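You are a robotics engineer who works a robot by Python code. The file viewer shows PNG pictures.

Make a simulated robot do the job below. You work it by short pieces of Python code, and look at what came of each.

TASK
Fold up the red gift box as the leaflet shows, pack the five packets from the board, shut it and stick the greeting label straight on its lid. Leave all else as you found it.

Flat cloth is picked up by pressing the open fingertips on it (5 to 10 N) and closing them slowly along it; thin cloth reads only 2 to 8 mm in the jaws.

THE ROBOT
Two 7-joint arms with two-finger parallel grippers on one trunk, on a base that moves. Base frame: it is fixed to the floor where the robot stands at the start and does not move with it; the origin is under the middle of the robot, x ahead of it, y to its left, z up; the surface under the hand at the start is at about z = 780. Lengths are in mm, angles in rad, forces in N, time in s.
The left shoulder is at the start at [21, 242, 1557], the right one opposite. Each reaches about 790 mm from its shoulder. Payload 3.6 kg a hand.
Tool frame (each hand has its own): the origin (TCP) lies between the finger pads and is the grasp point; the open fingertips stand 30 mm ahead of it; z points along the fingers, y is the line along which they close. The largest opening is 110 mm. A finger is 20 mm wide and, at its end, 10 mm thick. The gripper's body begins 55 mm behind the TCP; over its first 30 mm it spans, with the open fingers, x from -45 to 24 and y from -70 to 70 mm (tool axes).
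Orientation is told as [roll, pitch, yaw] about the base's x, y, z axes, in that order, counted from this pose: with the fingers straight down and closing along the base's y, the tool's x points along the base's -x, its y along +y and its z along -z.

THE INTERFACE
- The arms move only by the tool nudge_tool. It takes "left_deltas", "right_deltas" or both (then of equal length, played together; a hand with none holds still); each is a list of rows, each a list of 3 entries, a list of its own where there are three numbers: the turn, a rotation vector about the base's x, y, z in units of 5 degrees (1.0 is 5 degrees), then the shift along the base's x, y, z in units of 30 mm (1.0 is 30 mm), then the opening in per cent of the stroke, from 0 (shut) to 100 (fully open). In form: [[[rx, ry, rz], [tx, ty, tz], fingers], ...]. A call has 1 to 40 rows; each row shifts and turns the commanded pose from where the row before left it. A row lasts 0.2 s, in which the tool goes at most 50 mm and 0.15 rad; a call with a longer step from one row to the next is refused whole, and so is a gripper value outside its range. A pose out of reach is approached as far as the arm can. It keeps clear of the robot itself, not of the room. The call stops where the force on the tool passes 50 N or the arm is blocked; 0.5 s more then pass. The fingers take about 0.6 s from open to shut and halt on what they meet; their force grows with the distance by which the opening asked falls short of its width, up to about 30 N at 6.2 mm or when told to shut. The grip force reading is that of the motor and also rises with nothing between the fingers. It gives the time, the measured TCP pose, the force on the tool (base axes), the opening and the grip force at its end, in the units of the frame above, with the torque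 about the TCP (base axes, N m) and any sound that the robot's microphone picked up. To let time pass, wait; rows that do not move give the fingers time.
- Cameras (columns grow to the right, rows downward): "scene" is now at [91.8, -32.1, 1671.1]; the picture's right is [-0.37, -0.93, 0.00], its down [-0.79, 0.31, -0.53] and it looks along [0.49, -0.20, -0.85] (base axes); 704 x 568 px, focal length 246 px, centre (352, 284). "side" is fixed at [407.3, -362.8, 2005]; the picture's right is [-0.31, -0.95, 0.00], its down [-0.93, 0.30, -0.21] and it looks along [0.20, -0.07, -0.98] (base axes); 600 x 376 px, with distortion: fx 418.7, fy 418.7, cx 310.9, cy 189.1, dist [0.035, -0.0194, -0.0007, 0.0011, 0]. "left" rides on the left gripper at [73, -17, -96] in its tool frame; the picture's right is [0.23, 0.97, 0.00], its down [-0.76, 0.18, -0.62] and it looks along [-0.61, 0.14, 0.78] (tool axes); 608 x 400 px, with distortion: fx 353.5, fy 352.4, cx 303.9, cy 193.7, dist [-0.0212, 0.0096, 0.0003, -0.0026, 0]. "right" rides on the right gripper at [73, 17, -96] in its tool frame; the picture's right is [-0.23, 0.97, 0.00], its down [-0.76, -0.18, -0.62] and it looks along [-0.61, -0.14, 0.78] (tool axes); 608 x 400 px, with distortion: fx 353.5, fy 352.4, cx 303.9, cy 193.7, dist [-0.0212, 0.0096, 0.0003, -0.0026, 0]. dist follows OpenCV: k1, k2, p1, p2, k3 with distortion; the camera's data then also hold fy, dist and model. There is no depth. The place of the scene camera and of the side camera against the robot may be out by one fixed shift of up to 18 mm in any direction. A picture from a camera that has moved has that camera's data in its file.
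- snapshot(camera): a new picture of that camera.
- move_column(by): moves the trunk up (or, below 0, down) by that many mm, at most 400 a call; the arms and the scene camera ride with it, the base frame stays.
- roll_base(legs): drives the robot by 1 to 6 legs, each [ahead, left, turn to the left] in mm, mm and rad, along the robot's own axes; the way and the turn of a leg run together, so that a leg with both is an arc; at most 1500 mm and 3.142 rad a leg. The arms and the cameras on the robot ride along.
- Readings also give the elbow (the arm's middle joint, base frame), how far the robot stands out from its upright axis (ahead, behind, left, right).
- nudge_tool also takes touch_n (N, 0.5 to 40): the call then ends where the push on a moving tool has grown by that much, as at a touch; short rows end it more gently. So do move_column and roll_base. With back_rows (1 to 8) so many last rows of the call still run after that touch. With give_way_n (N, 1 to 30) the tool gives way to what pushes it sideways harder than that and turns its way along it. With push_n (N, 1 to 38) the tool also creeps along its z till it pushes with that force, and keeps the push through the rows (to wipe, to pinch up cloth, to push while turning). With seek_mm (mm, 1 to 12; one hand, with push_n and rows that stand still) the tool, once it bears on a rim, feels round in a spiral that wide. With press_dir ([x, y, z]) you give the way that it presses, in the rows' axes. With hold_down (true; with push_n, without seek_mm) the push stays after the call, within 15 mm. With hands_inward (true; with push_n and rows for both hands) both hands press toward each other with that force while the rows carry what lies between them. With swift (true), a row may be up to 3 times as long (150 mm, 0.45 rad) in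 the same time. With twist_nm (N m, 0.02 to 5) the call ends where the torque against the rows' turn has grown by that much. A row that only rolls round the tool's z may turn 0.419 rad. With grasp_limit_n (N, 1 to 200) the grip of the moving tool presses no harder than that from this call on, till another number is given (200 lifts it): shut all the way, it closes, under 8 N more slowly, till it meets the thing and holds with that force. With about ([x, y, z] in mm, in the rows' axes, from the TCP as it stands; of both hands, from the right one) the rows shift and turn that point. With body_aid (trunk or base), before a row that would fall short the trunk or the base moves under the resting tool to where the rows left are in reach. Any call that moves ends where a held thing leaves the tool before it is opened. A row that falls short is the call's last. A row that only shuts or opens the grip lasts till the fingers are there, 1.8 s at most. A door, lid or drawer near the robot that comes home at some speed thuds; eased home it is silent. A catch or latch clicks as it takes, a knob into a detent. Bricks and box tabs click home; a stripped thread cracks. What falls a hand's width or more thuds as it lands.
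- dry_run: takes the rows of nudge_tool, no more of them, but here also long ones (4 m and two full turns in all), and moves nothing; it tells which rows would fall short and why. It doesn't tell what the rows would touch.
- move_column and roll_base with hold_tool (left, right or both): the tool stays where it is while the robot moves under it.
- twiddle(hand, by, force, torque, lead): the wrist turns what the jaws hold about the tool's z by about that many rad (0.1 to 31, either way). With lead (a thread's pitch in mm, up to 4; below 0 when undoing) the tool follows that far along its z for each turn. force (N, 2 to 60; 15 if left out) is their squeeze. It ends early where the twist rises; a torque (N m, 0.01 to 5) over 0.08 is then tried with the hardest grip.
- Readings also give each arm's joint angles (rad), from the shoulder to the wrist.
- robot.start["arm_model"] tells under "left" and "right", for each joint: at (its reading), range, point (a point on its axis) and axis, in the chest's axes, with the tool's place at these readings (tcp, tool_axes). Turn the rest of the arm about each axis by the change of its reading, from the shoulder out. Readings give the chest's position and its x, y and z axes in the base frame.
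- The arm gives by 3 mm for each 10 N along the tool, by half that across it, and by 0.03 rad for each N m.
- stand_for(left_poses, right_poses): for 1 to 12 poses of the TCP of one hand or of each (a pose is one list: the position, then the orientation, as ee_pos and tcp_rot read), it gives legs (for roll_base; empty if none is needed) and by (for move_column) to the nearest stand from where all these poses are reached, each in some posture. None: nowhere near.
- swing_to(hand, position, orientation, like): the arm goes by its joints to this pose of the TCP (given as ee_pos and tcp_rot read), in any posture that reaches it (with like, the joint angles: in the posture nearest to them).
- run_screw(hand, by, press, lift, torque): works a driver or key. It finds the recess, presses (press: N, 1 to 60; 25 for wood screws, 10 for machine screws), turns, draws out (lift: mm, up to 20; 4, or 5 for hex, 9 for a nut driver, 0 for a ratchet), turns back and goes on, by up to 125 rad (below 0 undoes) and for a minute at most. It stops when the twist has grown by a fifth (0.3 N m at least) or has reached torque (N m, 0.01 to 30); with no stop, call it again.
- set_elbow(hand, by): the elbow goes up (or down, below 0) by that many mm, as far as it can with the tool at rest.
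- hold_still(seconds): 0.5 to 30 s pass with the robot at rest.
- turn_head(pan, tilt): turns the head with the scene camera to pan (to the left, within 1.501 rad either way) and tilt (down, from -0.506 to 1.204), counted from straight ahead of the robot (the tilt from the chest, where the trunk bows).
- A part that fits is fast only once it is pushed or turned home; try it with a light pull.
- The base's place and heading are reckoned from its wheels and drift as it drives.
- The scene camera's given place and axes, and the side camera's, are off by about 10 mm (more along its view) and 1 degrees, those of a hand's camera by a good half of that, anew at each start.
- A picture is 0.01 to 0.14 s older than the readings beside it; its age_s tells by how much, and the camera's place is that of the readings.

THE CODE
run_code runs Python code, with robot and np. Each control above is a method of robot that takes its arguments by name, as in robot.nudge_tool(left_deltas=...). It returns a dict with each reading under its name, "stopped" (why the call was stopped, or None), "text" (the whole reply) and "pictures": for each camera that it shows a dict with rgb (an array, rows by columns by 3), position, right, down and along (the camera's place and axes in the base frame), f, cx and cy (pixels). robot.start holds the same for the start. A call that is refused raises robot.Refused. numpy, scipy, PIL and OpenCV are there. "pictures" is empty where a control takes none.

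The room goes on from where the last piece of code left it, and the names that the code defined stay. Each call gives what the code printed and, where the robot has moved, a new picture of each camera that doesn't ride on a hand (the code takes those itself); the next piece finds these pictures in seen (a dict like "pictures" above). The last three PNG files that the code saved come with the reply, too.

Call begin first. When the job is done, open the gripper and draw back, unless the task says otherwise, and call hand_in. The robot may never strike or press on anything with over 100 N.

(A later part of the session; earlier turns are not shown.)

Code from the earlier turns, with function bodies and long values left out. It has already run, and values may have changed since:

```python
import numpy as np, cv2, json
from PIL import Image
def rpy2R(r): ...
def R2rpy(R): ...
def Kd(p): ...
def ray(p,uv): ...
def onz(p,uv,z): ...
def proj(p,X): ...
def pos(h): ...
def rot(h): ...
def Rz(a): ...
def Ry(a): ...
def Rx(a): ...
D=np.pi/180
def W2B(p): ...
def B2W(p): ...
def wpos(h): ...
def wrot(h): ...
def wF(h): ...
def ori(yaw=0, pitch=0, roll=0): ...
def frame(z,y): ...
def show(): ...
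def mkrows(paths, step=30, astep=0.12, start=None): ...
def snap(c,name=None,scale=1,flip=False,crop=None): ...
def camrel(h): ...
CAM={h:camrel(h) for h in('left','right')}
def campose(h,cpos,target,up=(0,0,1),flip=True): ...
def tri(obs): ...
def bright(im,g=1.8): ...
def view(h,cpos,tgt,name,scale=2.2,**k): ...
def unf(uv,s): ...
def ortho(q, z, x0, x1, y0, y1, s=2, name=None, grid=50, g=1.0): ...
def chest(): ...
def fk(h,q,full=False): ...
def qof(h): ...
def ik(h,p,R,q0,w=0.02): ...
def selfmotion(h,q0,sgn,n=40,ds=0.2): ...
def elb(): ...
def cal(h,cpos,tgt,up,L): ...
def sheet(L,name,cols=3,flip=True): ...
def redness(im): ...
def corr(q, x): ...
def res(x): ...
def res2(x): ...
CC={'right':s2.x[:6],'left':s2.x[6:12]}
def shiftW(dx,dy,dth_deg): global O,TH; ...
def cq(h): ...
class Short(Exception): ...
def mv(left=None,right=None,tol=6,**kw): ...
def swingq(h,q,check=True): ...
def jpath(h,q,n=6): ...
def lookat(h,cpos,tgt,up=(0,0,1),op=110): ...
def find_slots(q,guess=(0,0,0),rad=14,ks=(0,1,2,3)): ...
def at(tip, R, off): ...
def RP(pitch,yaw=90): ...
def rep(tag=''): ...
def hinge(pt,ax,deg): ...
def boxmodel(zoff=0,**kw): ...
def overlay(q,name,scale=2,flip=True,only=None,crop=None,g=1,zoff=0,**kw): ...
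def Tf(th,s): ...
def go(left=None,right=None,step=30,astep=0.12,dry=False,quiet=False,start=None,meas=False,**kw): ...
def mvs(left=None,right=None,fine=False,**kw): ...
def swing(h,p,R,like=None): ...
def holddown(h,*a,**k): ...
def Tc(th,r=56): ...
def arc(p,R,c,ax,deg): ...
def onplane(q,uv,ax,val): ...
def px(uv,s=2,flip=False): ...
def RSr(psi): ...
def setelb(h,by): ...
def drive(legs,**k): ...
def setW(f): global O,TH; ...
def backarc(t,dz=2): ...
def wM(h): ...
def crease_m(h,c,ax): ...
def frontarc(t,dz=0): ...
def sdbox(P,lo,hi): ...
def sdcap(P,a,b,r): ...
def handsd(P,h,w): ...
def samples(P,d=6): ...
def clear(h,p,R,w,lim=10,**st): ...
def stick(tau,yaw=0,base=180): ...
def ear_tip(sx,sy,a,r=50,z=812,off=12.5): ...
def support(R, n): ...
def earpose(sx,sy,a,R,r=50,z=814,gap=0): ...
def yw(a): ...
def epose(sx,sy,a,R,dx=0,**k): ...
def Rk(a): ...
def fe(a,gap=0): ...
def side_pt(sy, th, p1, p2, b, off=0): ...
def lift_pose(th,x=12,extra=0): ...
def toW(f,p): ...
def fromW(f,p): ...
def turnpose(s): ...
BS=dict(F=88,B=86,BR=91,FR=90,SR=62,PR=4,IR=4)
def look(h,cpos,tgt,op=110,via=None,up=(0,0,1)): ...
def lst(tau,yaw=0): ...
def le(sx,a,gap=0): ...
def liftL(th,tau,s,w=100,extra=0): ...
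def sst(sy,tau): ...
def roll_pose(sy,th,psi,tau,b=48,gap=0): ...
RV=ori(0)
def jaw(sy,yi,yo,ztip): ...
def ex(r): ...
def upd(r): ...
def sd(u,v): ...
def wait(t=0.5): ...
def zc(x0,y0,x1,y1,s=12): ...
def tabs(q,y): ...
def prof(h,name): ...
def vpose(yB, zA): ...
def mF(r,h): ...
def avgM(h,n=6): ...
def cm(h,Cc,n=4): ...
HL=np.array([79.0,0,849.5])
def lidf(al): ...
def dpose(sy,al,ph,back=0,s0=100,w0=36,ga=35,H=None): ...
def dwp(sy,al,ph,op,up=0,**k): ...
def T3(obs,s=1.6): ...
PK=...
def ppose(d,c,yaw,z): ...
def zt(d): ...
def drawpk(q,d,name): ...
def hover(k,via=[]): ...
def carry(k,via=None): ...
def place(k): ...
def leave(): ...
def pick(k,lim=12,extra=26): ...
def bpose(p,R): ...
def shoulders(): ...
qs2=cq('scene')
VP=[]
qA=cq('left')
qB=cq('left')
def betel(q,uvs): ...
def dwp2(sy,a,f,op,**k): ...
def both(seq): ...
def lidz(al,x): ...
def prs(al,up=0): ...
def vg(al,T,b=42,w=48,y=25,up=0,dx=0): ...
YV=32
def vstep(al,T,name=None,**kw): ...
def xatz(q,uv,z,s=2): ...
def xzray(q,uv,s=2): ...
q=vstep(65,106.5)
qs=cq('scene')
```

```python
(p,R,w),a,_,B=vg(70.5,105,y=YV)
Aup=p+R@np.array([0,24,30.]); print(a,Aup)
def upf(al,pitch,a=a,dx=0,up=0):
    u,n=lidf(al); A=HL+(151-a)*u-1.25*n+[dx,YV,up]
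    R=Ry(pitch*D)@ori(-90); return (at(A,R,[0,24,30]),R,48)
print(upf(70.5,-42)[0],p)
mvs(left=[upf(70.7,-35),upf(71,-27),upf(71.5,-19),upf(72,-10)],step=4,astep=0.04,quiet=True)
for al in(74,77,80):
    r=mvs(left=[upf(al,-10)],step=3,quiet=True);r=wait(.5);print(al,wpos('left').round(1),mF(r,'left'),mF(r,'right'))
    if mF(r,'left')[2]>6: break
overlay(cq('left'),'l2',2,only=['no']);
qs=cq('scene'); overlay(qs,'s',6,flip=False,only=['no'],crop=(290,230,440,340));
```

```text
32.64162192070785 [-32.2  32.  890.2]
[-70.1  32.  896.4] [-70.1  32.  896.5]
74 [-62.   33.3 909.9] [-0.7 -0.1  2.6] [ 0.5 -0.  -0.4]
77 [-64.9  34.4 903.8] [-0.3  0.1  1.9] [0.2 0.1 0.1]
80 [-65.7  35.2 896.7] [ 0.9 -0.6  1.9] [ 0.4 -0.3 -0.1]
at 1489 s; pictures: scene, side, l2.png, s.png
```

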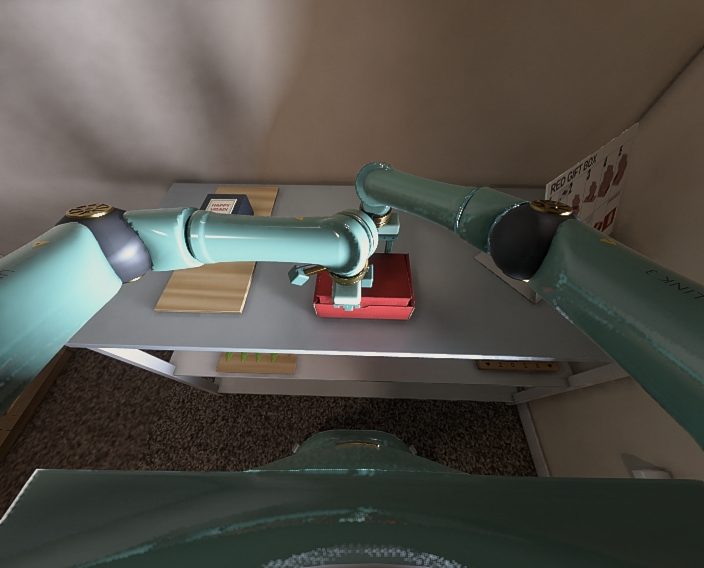

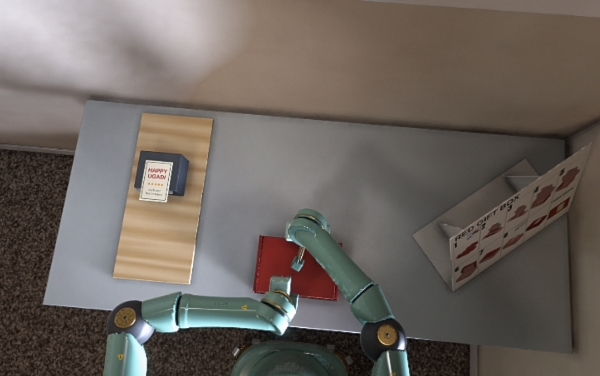

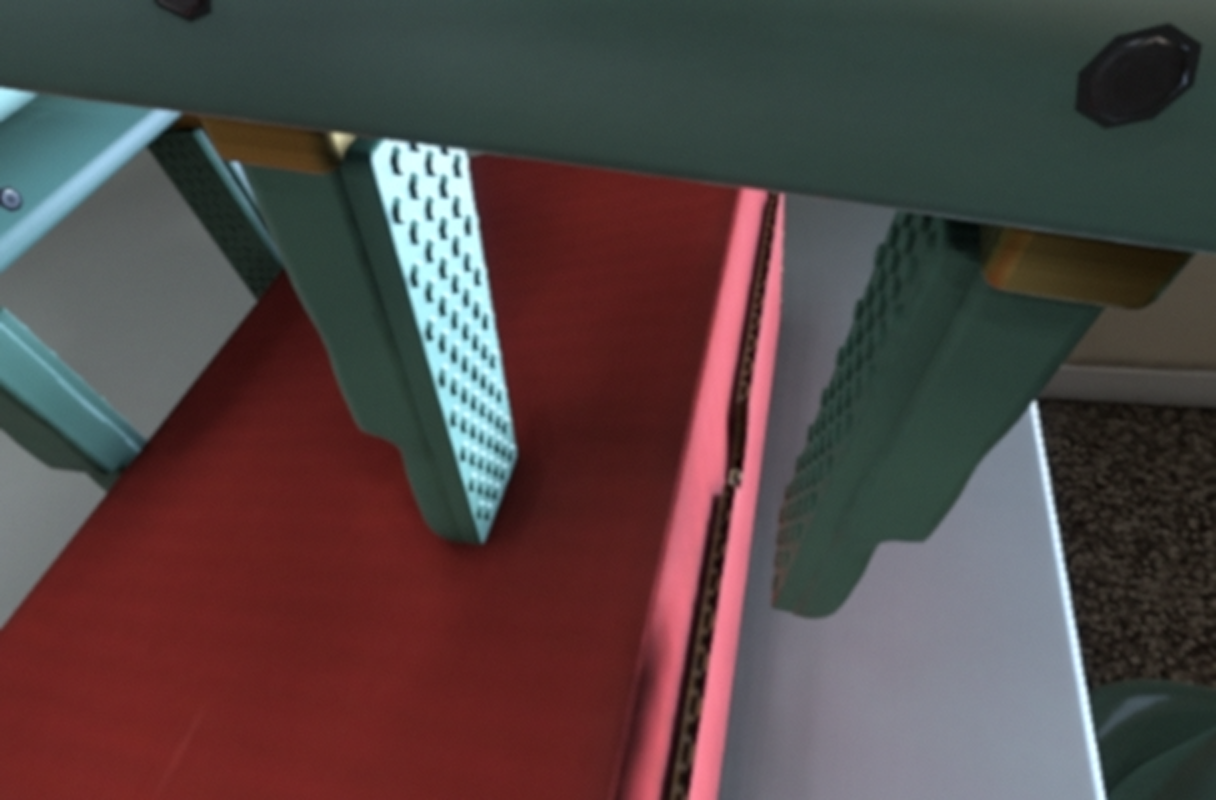

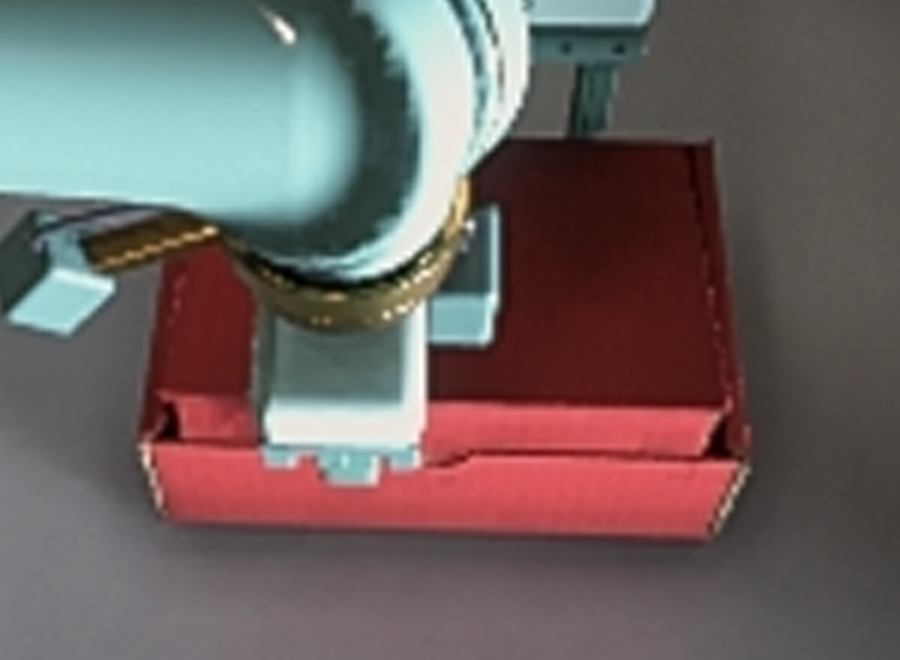

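```python
mvs(right=[(np.array([102,-20,853.]),RV,70),(np.array([102,-30,930.]),RV,70),(np.array([70,-140,990.]),RV,70),(np.array([-20,-230,1000.]),RV,70)],quiet=True);elb()
for al in(83,86,88,89,90,91):
    r=mvs(left=[upf(al,-10)],step=3,quiet=True);r=wait(.5);print(al,wpos('left').round(1),mF(r,'left'),'tip z',(wpos('left')+wrot('left')@[0,24,30])[2].round(1))
    if mF(r,'left')[2]>6: break
overlay(cq('left'),'l2',2,only=['no']);
qs=cq('scene'); overlay(qs,'s',6,flip=False,only=['no'],crop=(290,230,440,340));
```

```text
left [1.35, 0.29, -1.63, 1.8, 1.6, -1.8, 0.52] [-142.6  319.7 1113.6]
right [1.61, 0.91, -1.57, 1.87, 2.1, -1.86, 1.57] [-205.2 -454.4 1200.1]
83 [-66.4  35.3 892.2] [1.1 0.5 1.6] tip z 867.0
86 [-67.4  34.1 885.7] [-0.8  0.9  2.8] tip z 860.5
88 [-67.4  35.  884.3] [-1.6  0.2  9.6] tip z 859.3
at 1498 s; pictures: scene, side, l2.png, s.png
```

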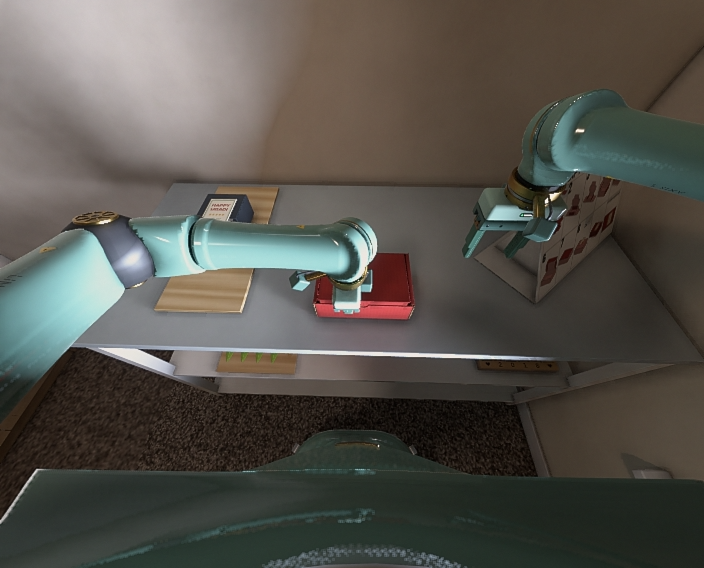

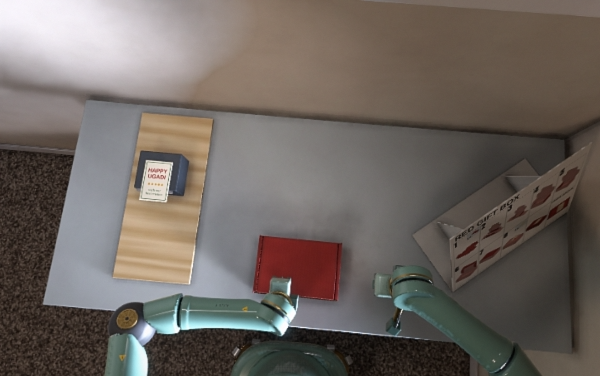

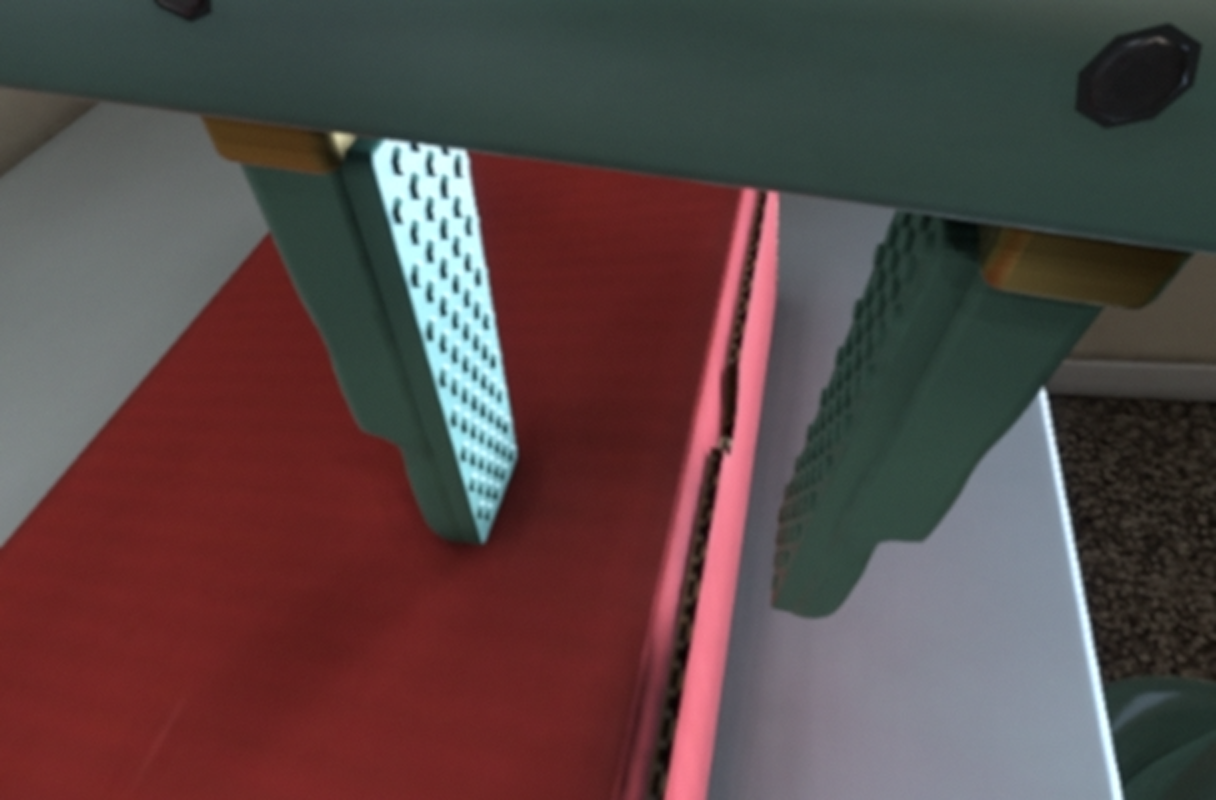

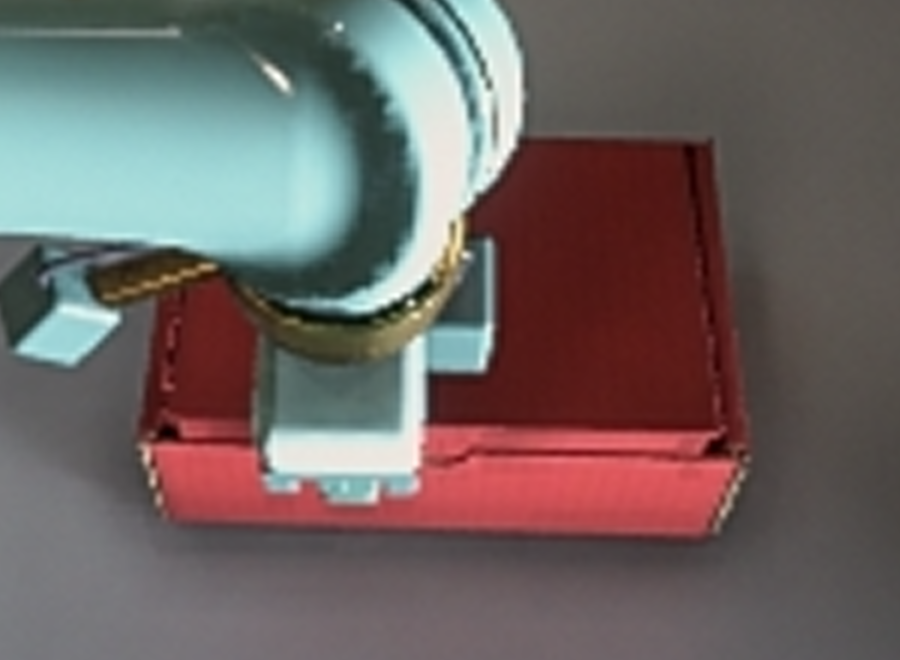

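```python
r=mvs(left=[upf(85,-10)],step=3,quiet=True);r=wait(.5);print(wpos('left').round(1),mF(r,'left'))
import os,time
fs=sorted([(os.path.getmtime(f),f) for f in os.listdir('.') if f.endswith('.png')])
print([(f,int(time.time()-t)) for t,f in fs][-40:])
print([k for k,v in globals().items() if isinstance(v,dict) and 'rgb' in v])
print(len(VP))
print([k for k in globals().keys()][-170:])
```

```text
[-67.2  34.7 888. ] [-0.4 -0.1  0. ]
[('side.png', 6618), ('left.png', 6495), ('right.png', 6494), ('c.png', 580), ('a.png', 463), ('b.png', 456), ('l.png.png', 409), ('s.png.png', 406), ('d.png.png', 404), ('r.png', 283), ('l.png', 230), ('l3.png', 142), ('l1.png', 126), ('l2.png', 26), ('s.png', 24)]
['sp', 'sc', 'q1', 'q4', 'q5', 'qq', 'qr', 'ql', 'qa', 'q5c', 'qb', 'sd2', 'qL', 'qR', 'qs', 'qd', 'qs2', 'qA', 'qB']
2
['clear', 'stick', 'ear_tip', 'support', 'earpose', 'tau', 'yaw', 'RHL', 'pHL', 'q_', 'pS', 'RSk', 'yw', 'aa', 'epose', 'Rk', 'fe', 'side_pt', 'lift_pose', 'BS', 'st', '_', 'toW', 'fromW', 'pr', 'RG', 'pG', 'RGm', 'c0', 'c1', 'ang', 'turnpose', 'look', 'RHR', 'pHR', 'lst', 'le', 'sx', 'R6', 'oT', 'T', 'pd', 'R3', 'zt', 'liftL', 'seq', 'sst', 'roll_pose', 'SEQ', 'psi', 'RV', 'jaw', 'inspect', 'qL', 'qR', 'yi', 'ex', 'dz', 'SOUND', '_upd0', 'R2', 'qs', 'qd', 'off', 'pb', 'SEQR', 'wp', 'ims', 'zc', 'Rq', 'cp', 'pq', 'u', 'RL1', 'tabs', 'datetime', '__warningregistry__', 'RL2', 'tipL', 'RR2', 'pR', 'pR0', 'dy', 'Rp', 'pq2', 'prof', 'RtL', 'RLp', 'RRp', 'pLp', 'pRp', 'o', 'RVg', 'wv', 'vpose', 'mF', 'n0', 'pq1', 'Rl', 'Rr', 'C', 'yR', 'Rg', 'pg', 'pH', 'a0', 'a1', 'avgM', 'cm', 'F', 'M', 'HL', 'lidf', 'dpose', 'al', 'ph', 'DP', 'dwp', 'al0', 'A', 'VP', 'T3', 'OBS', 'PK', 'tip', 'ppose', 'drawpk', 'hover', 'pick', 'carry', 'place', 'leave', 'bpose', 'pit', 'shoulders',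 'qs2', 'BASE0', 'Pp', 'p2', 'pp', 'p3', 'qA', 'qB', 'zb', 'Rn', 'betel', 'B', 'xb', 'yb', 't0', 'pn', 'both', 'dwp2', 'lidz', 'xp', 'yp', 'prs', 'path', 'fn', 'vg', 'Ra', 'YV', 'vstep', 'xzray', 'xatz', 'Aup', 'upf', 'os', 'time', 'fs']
at 1500 s; pictures: scene, side
```

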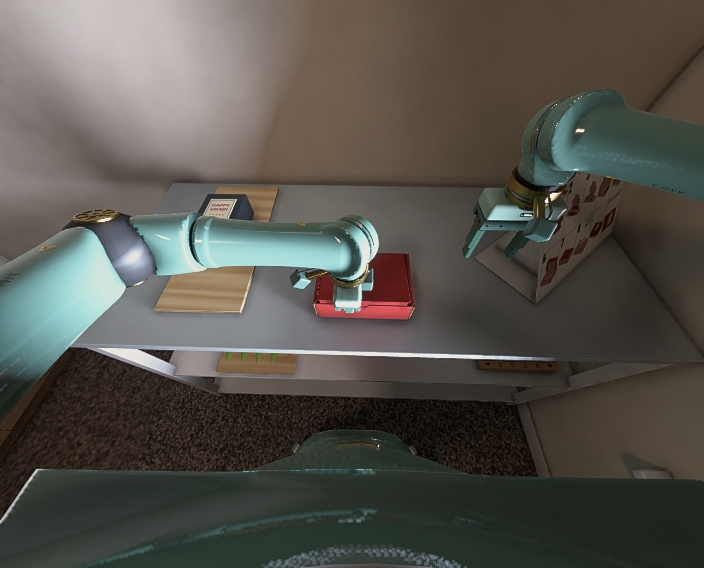

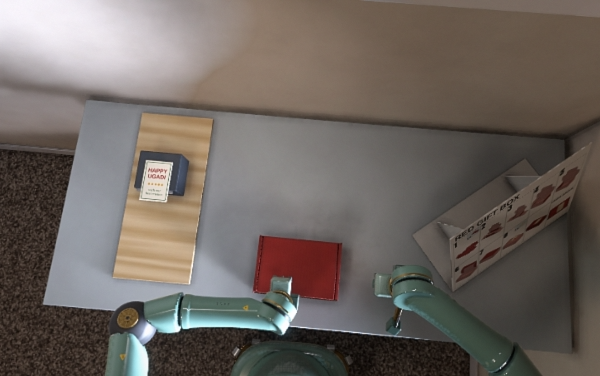

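```python
print(PK)
ims=[]
for n in('qA','qB','qs2','qa','qb','qL','qR'):
    v=globals()[n]; print(n,B2W(v['position']).round(0),v['rgb'].shape)
Image.open('c.png').save('t1.png');Image.open('a.png').save('t2.png');Image.open('b.png').save('t3.png')
```

```text
{'swe': {'c': (46.5, 438.3), 'yaw': -57.6, 'w': 56, 'l': 89, 'top': 813, 'off': -10, 'pitch': -16, 'to': (22, 51), 'wm': 55.7, 'dz': np.float64(1.6057755636803677)}, 'tur': {'c': (140.4, 412.2), 'yaw': 12, 'w': 54, 'l': 37.5, 'top': 808, 'off': -2, 'pitch': -10, 'to': (-46, 52), 'wm': 53.3, 'dz': np.float64(0.6192856329643064)}, 'kum': {'c': (116.1, 343), 'yaw': -5.6, 'w': 37, 'l': 53, 'top': 807, 'off': 0, 'pitch': -10, 'to': (-38, -62), 'wm': 37.1, 'dz': np.float64(-1.4807143670357164)}, 'bet': {'c': (17.9, 341.6), 'yaw': 15.5, 'w': 42, 'l': 70, 'top': 804, 'off': 0, 'pitch': -10, 'to': (-31, -10), 'wm': 39.6, 'dz': np.float64(-0.18071436703564814)}, 'ban': {'c': (np.float64(51.79040163535545), np.float64(389.8052114354719)), 'yaw': 0, 'w': 69, 'l': 68.5, 'top': 804, 'off': -16, 'pitch': -19, 'to': (38, -44), 'wm': 69.5, 'dz': np.float64(0.9787611874488675)}}
qA [-129.  -54.  973.] (400, 608, 3)
qB [-74. -54. 905.] (400, 608, 3)
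qs2 [-236.   15. 1128.] (568, 704, 3)
qa [202. 211. 910.] (400, 608, 3)
qb [123. 243. 977.] (400, 608, 3)
qL [-21. 316. 903.] (400, 608, 3)
qR [ -71.  -27. 1021.] (400, 608, 3)
at 1500 s; pictures: t1.png, t2.png, t3.png
```

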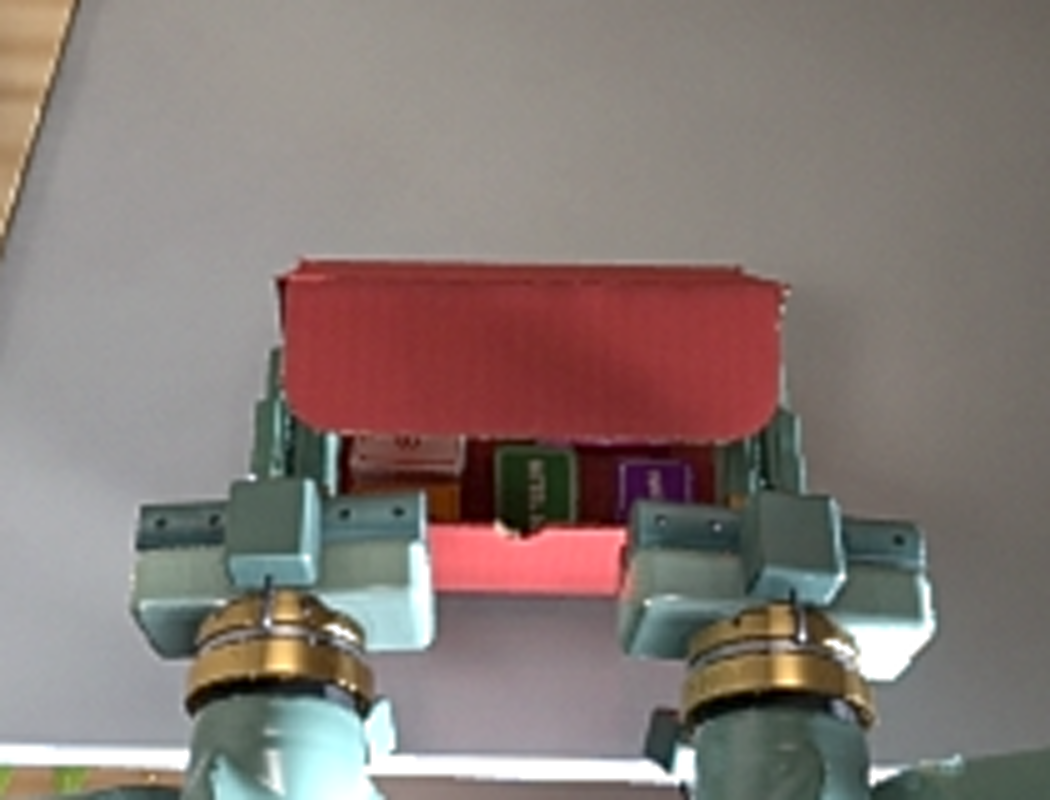

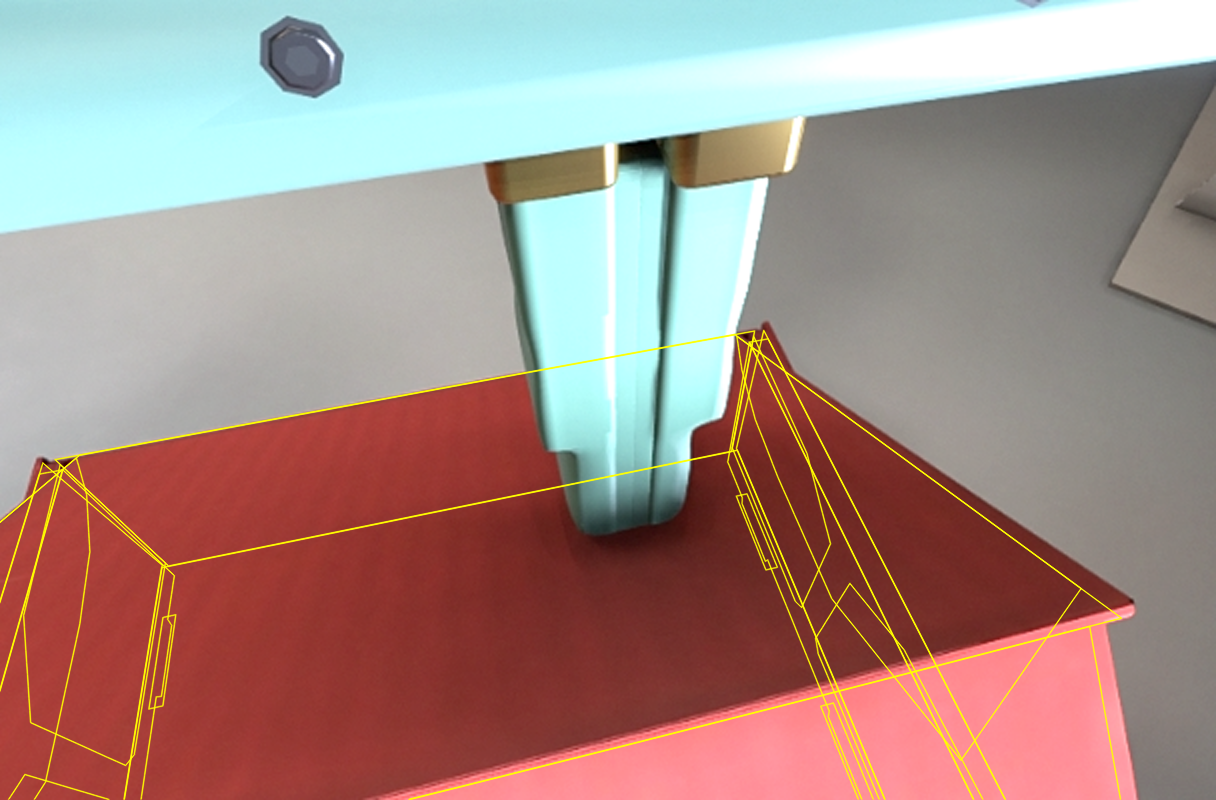

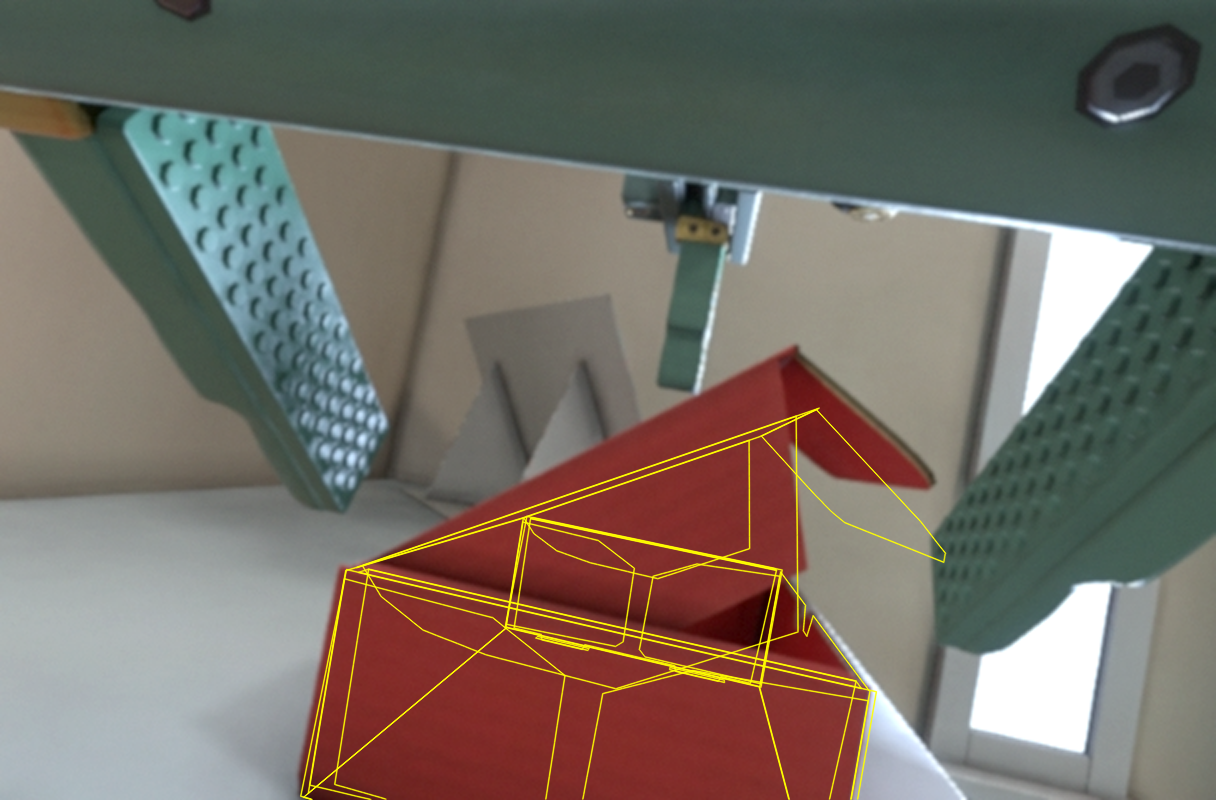

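```python
overlay(qA,'t1',2,only=['no'],g=1.3);overlay(qB,'t2',2,only=['no'],g=1.3);overlay(qs2,'t3',2,flip=False,only=['no'],g=1.2);
for n in('xb','yb','zb','B','pn'): print(n,globals()[n])
```

```text
xb 5.190068824322813
yb -10.392854249124508
zb 812.8
B [-67.9  32.  858.1]
pn [ 16.7 -10.4 817.6]
at 1500 s; pictures: t1.png, t2.png, t3.png
```

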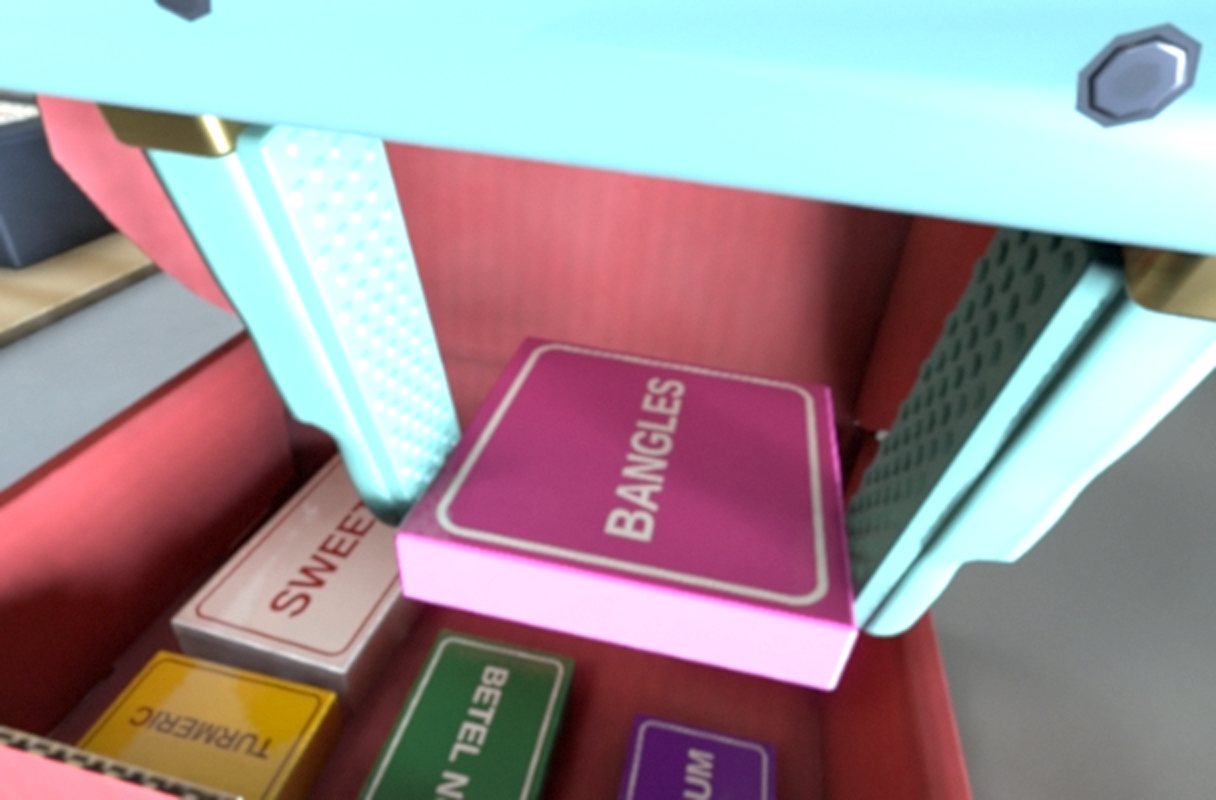

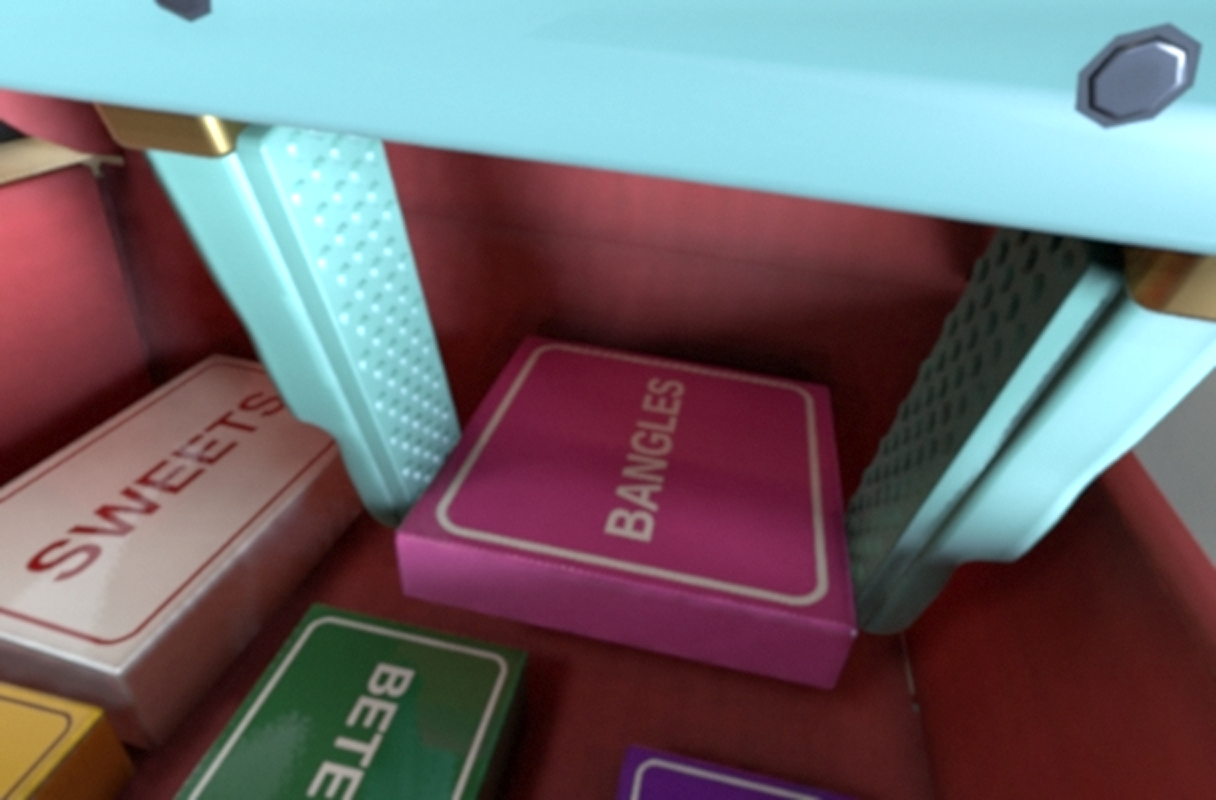

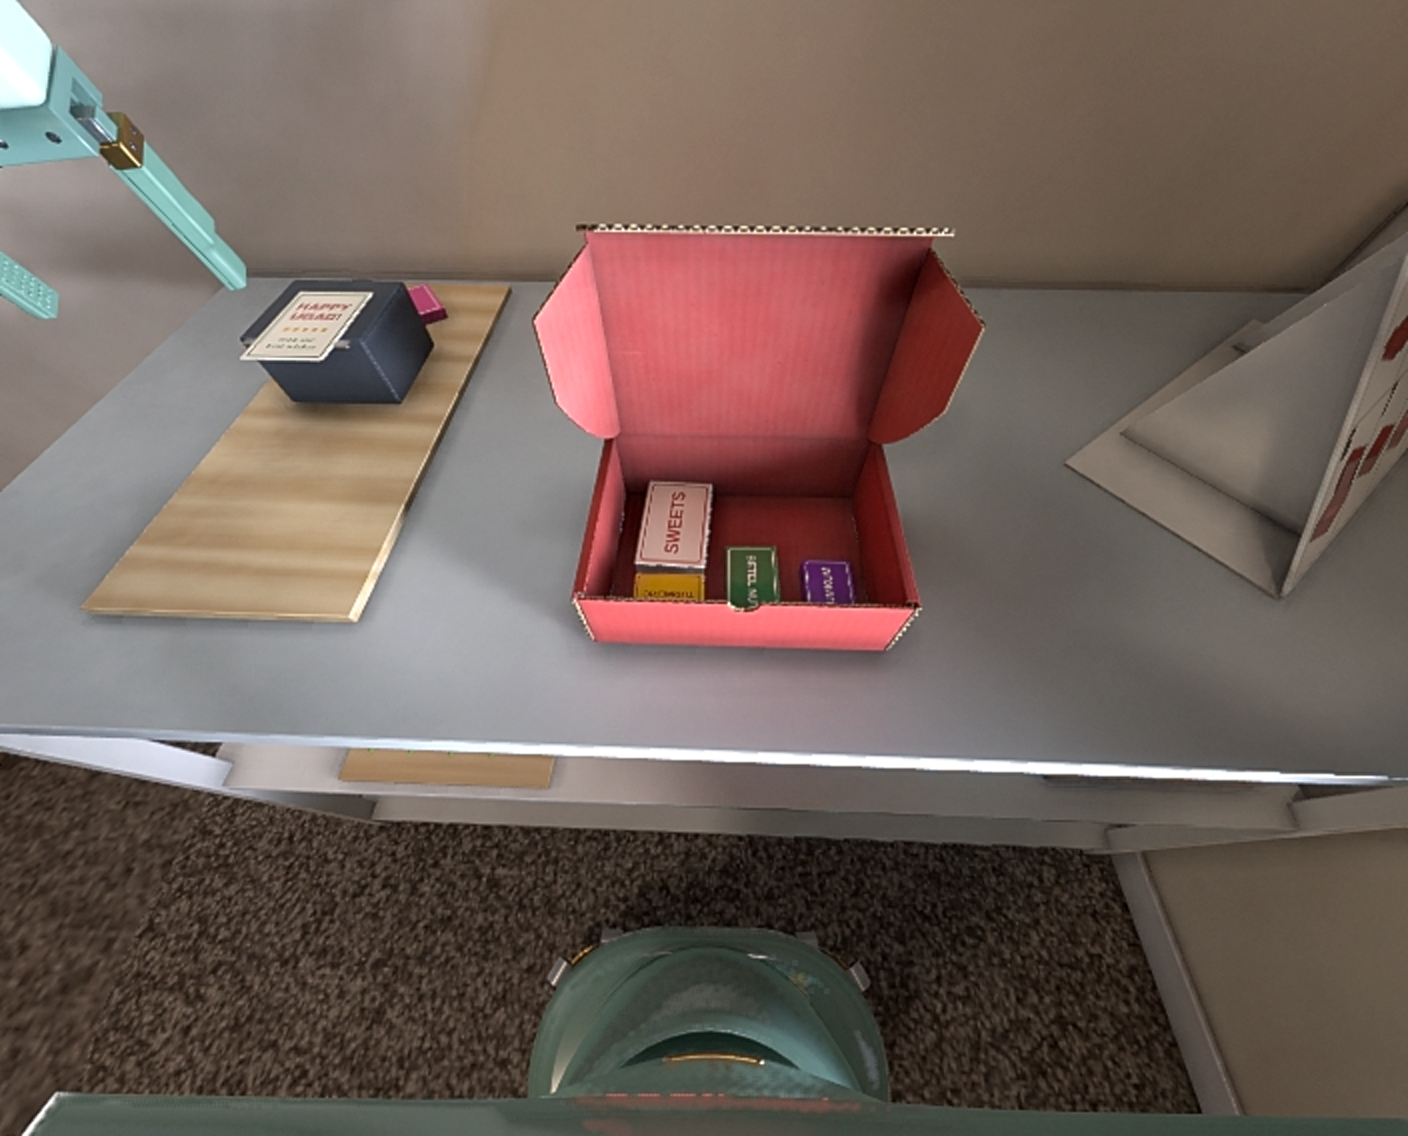

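```python
mvs(left=[upf(85,-10,up=50)],quiet=True)
def hv(h,cpos,R,op=100):
    cp=np.array([73,-17 if h=='left' else 17,-96.]); p=at(cpos,R,cp); return (p,R,op)
Rv=Rx(-20*D)@ori(-90)
w1=hv('left',(-75,40,1015),Rv); print(w1[0],clear('left',w1[0],Rv,100,lim=15,**{**BS,'Lid':88,'T':90}))
mvs(left=[w1],fine=True,quiet=True)
q=cq('left');print(B2W(q['position']));overlay(q,'t1',2,only=['no'])
u=np.ravel(proj(q,W2B([-75,-10,850])));print(u)
overlay(q,'t2',8,only=['no'],g=1.5,crop=(u[0]-50,u[1]-50,u[0]+50,u[1]+50));
w1=hv('left',(-73,150,1015),Rv)
mvs(left=[w1],fine=True,quiet=True)
q2=cq('left');u=np.ravel(proj(q2,W2B([-72,100,850])));print(u)
overlay(q2,'t3',8,only=['no'],g=1.5,crop=(u[0]-50,max(0,u[1]-50),u[0]+50,u[1]+50));
```

```text
[-58.  -61.4 949.8] []
[ -69.9   23.6 1004.5]
[ 299.2 -175.4]
[ 294.9 -179.6]
at 1507 s; pictures: scene, side, t1.png, t2.png
```

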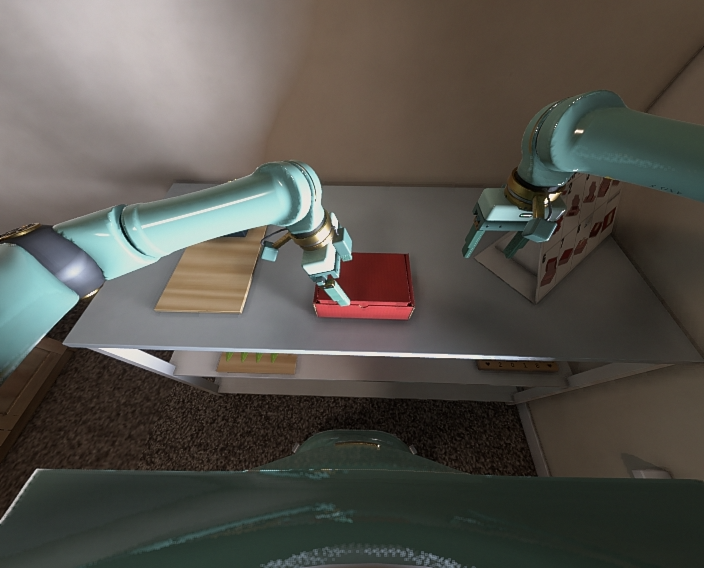

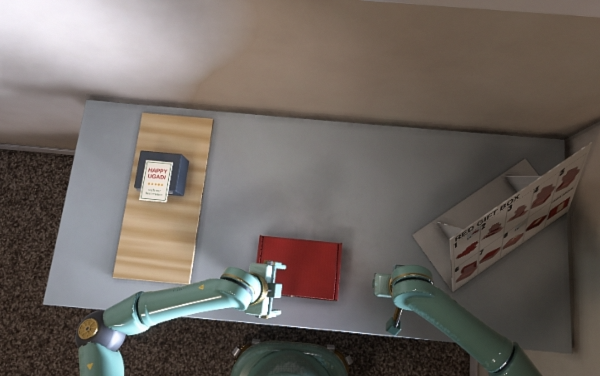

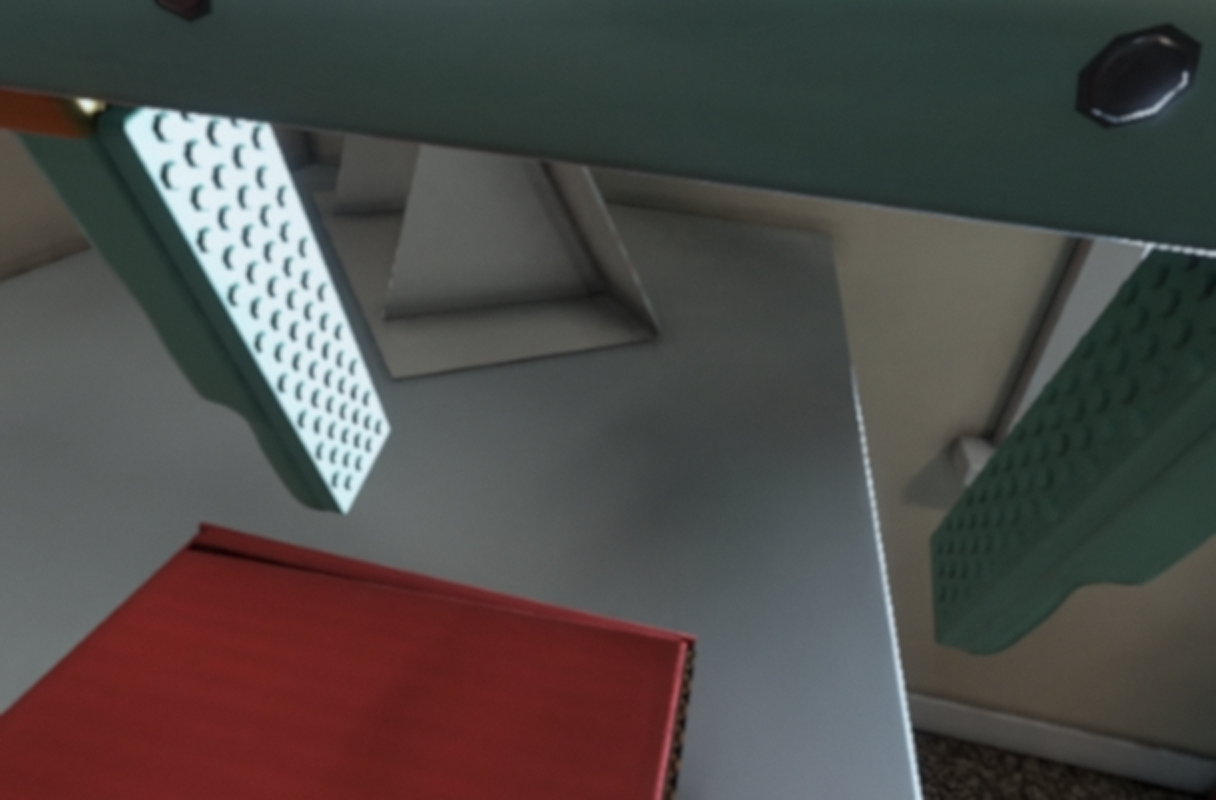

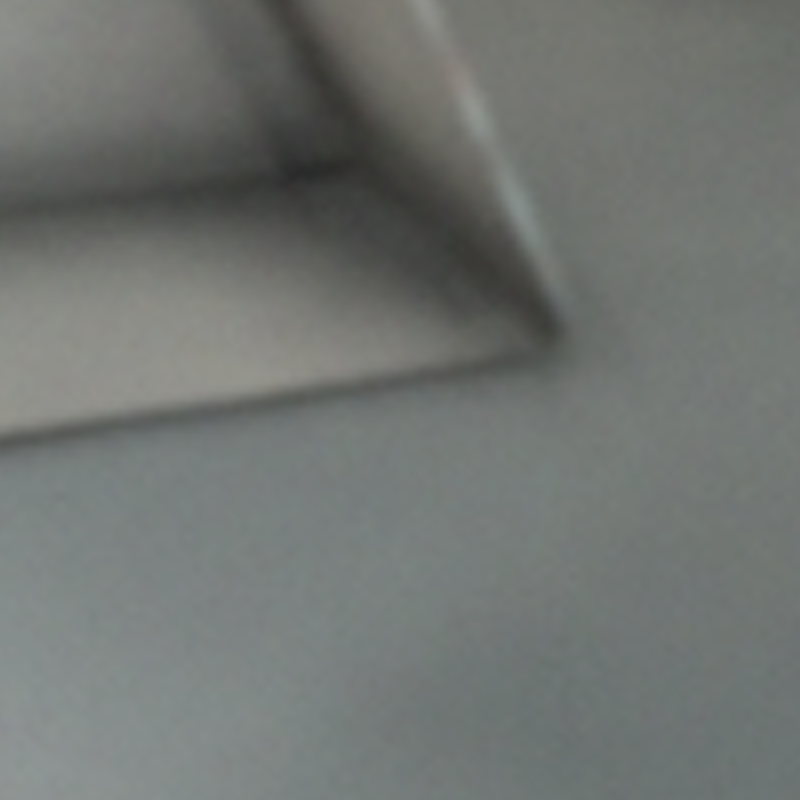

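```python
print(CAM['left'],CC); show()
print(B2W(q2['position']), wrot('left').T@(B2W(q2['position'])-wpos('left')))
qq=robot.snapshot(camera='left')['pictures']['left'];print(B2W(qq['position']))
```

```text
(array([ 72.2, -16.3, -97.2]), array([[ 0.2, -0.8, -0.6],
       [ 1. ,  0.2,  0.1],
       [ 0. , -0.6,  0.8]])) {'right': array([-0.4, -3.9,  9.5,  0. ,  0. ,  0. ]), 'left': array([ 3.7, -0.2, 21.9,  0. , -0. , -0. ])}
l [-54.3  48.1 950.3] rpy [  0.  -20.1 -90.2] F [ 0.1 -0.1  0. ] M [-0.01, 0.01, -0.02] op 99.5 gf 0.2
r [ -21.7 -233.5  999. ] rpy [-0.1  0.1  0.1] F [0.1 0.5 0.2] M [0.0, 0.03, 0.02] op 70.1 gf 0.0
stopped None t 1506.7
[ -63.7  132.8 1004.1] [ 61.   -9.7 -79.7]
[ -70.2  150.4 1016.1]
at 1507 s; pictures: none, as the robot has not moved
```

```python
def hv(h,cpos,R,op=100):
    cp=np.array([61,-10,-80.]) if h=='left' else np.array([67,12,-88.]); p=at(cpos,R,cp); return (p,R,op)
Rv=Rx(18*D)@ori(-90)
w1=hv('left',(-74,5,1005),Rv); print(w1[0],clear('left',w1[0],Rv,100,lim=15,**{**BS,'Lid':88,'T':90}))
mvs(left=[w1],fine=True,quiet=True)
q=cq('left');print(B2W(q['position']));overlay(q,'t1',2,only=['no'])
u=np.ravel(proj(q,W2B([-75,-10,850])));print(u)
overlay(q,'t2',8,only=['no'],g=1.5,crop=(u[0]-50,max(0,u[1]-50),u[0]+50,u[1]+50));
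w1=hv('left',(-72,115,1005),Rv)
mvs(left=[w1],fine=True,quiet=True)
q2=cq('left');u=np.ravel(proj(q2,W2B([-72,100,850])));print(u)
overlay(q2,'t3',8,only=['no'],g=1.5,crop=(u[0]-50,max(0,u[1]-50),u[0]+50,u[1]+50));elb()
```

```text
[-64.  -28.3 910.1] []
[ -76.     5.6 1005.3]
[270.5 100.1]
[270.3  94.7]
left [1.52, 0.22, -1.77, 1.64, 2.03, -2.04, 0.56] [-125.7  299.1 1162.1]
right [1.61, 0.91, -1.57, 1.87, 2.1, -1.86, 1.57] [-207.2 -453.9 1205.2]
at 1513 s; pictures: scene, side, t1.png, t2.png, t3.png
```

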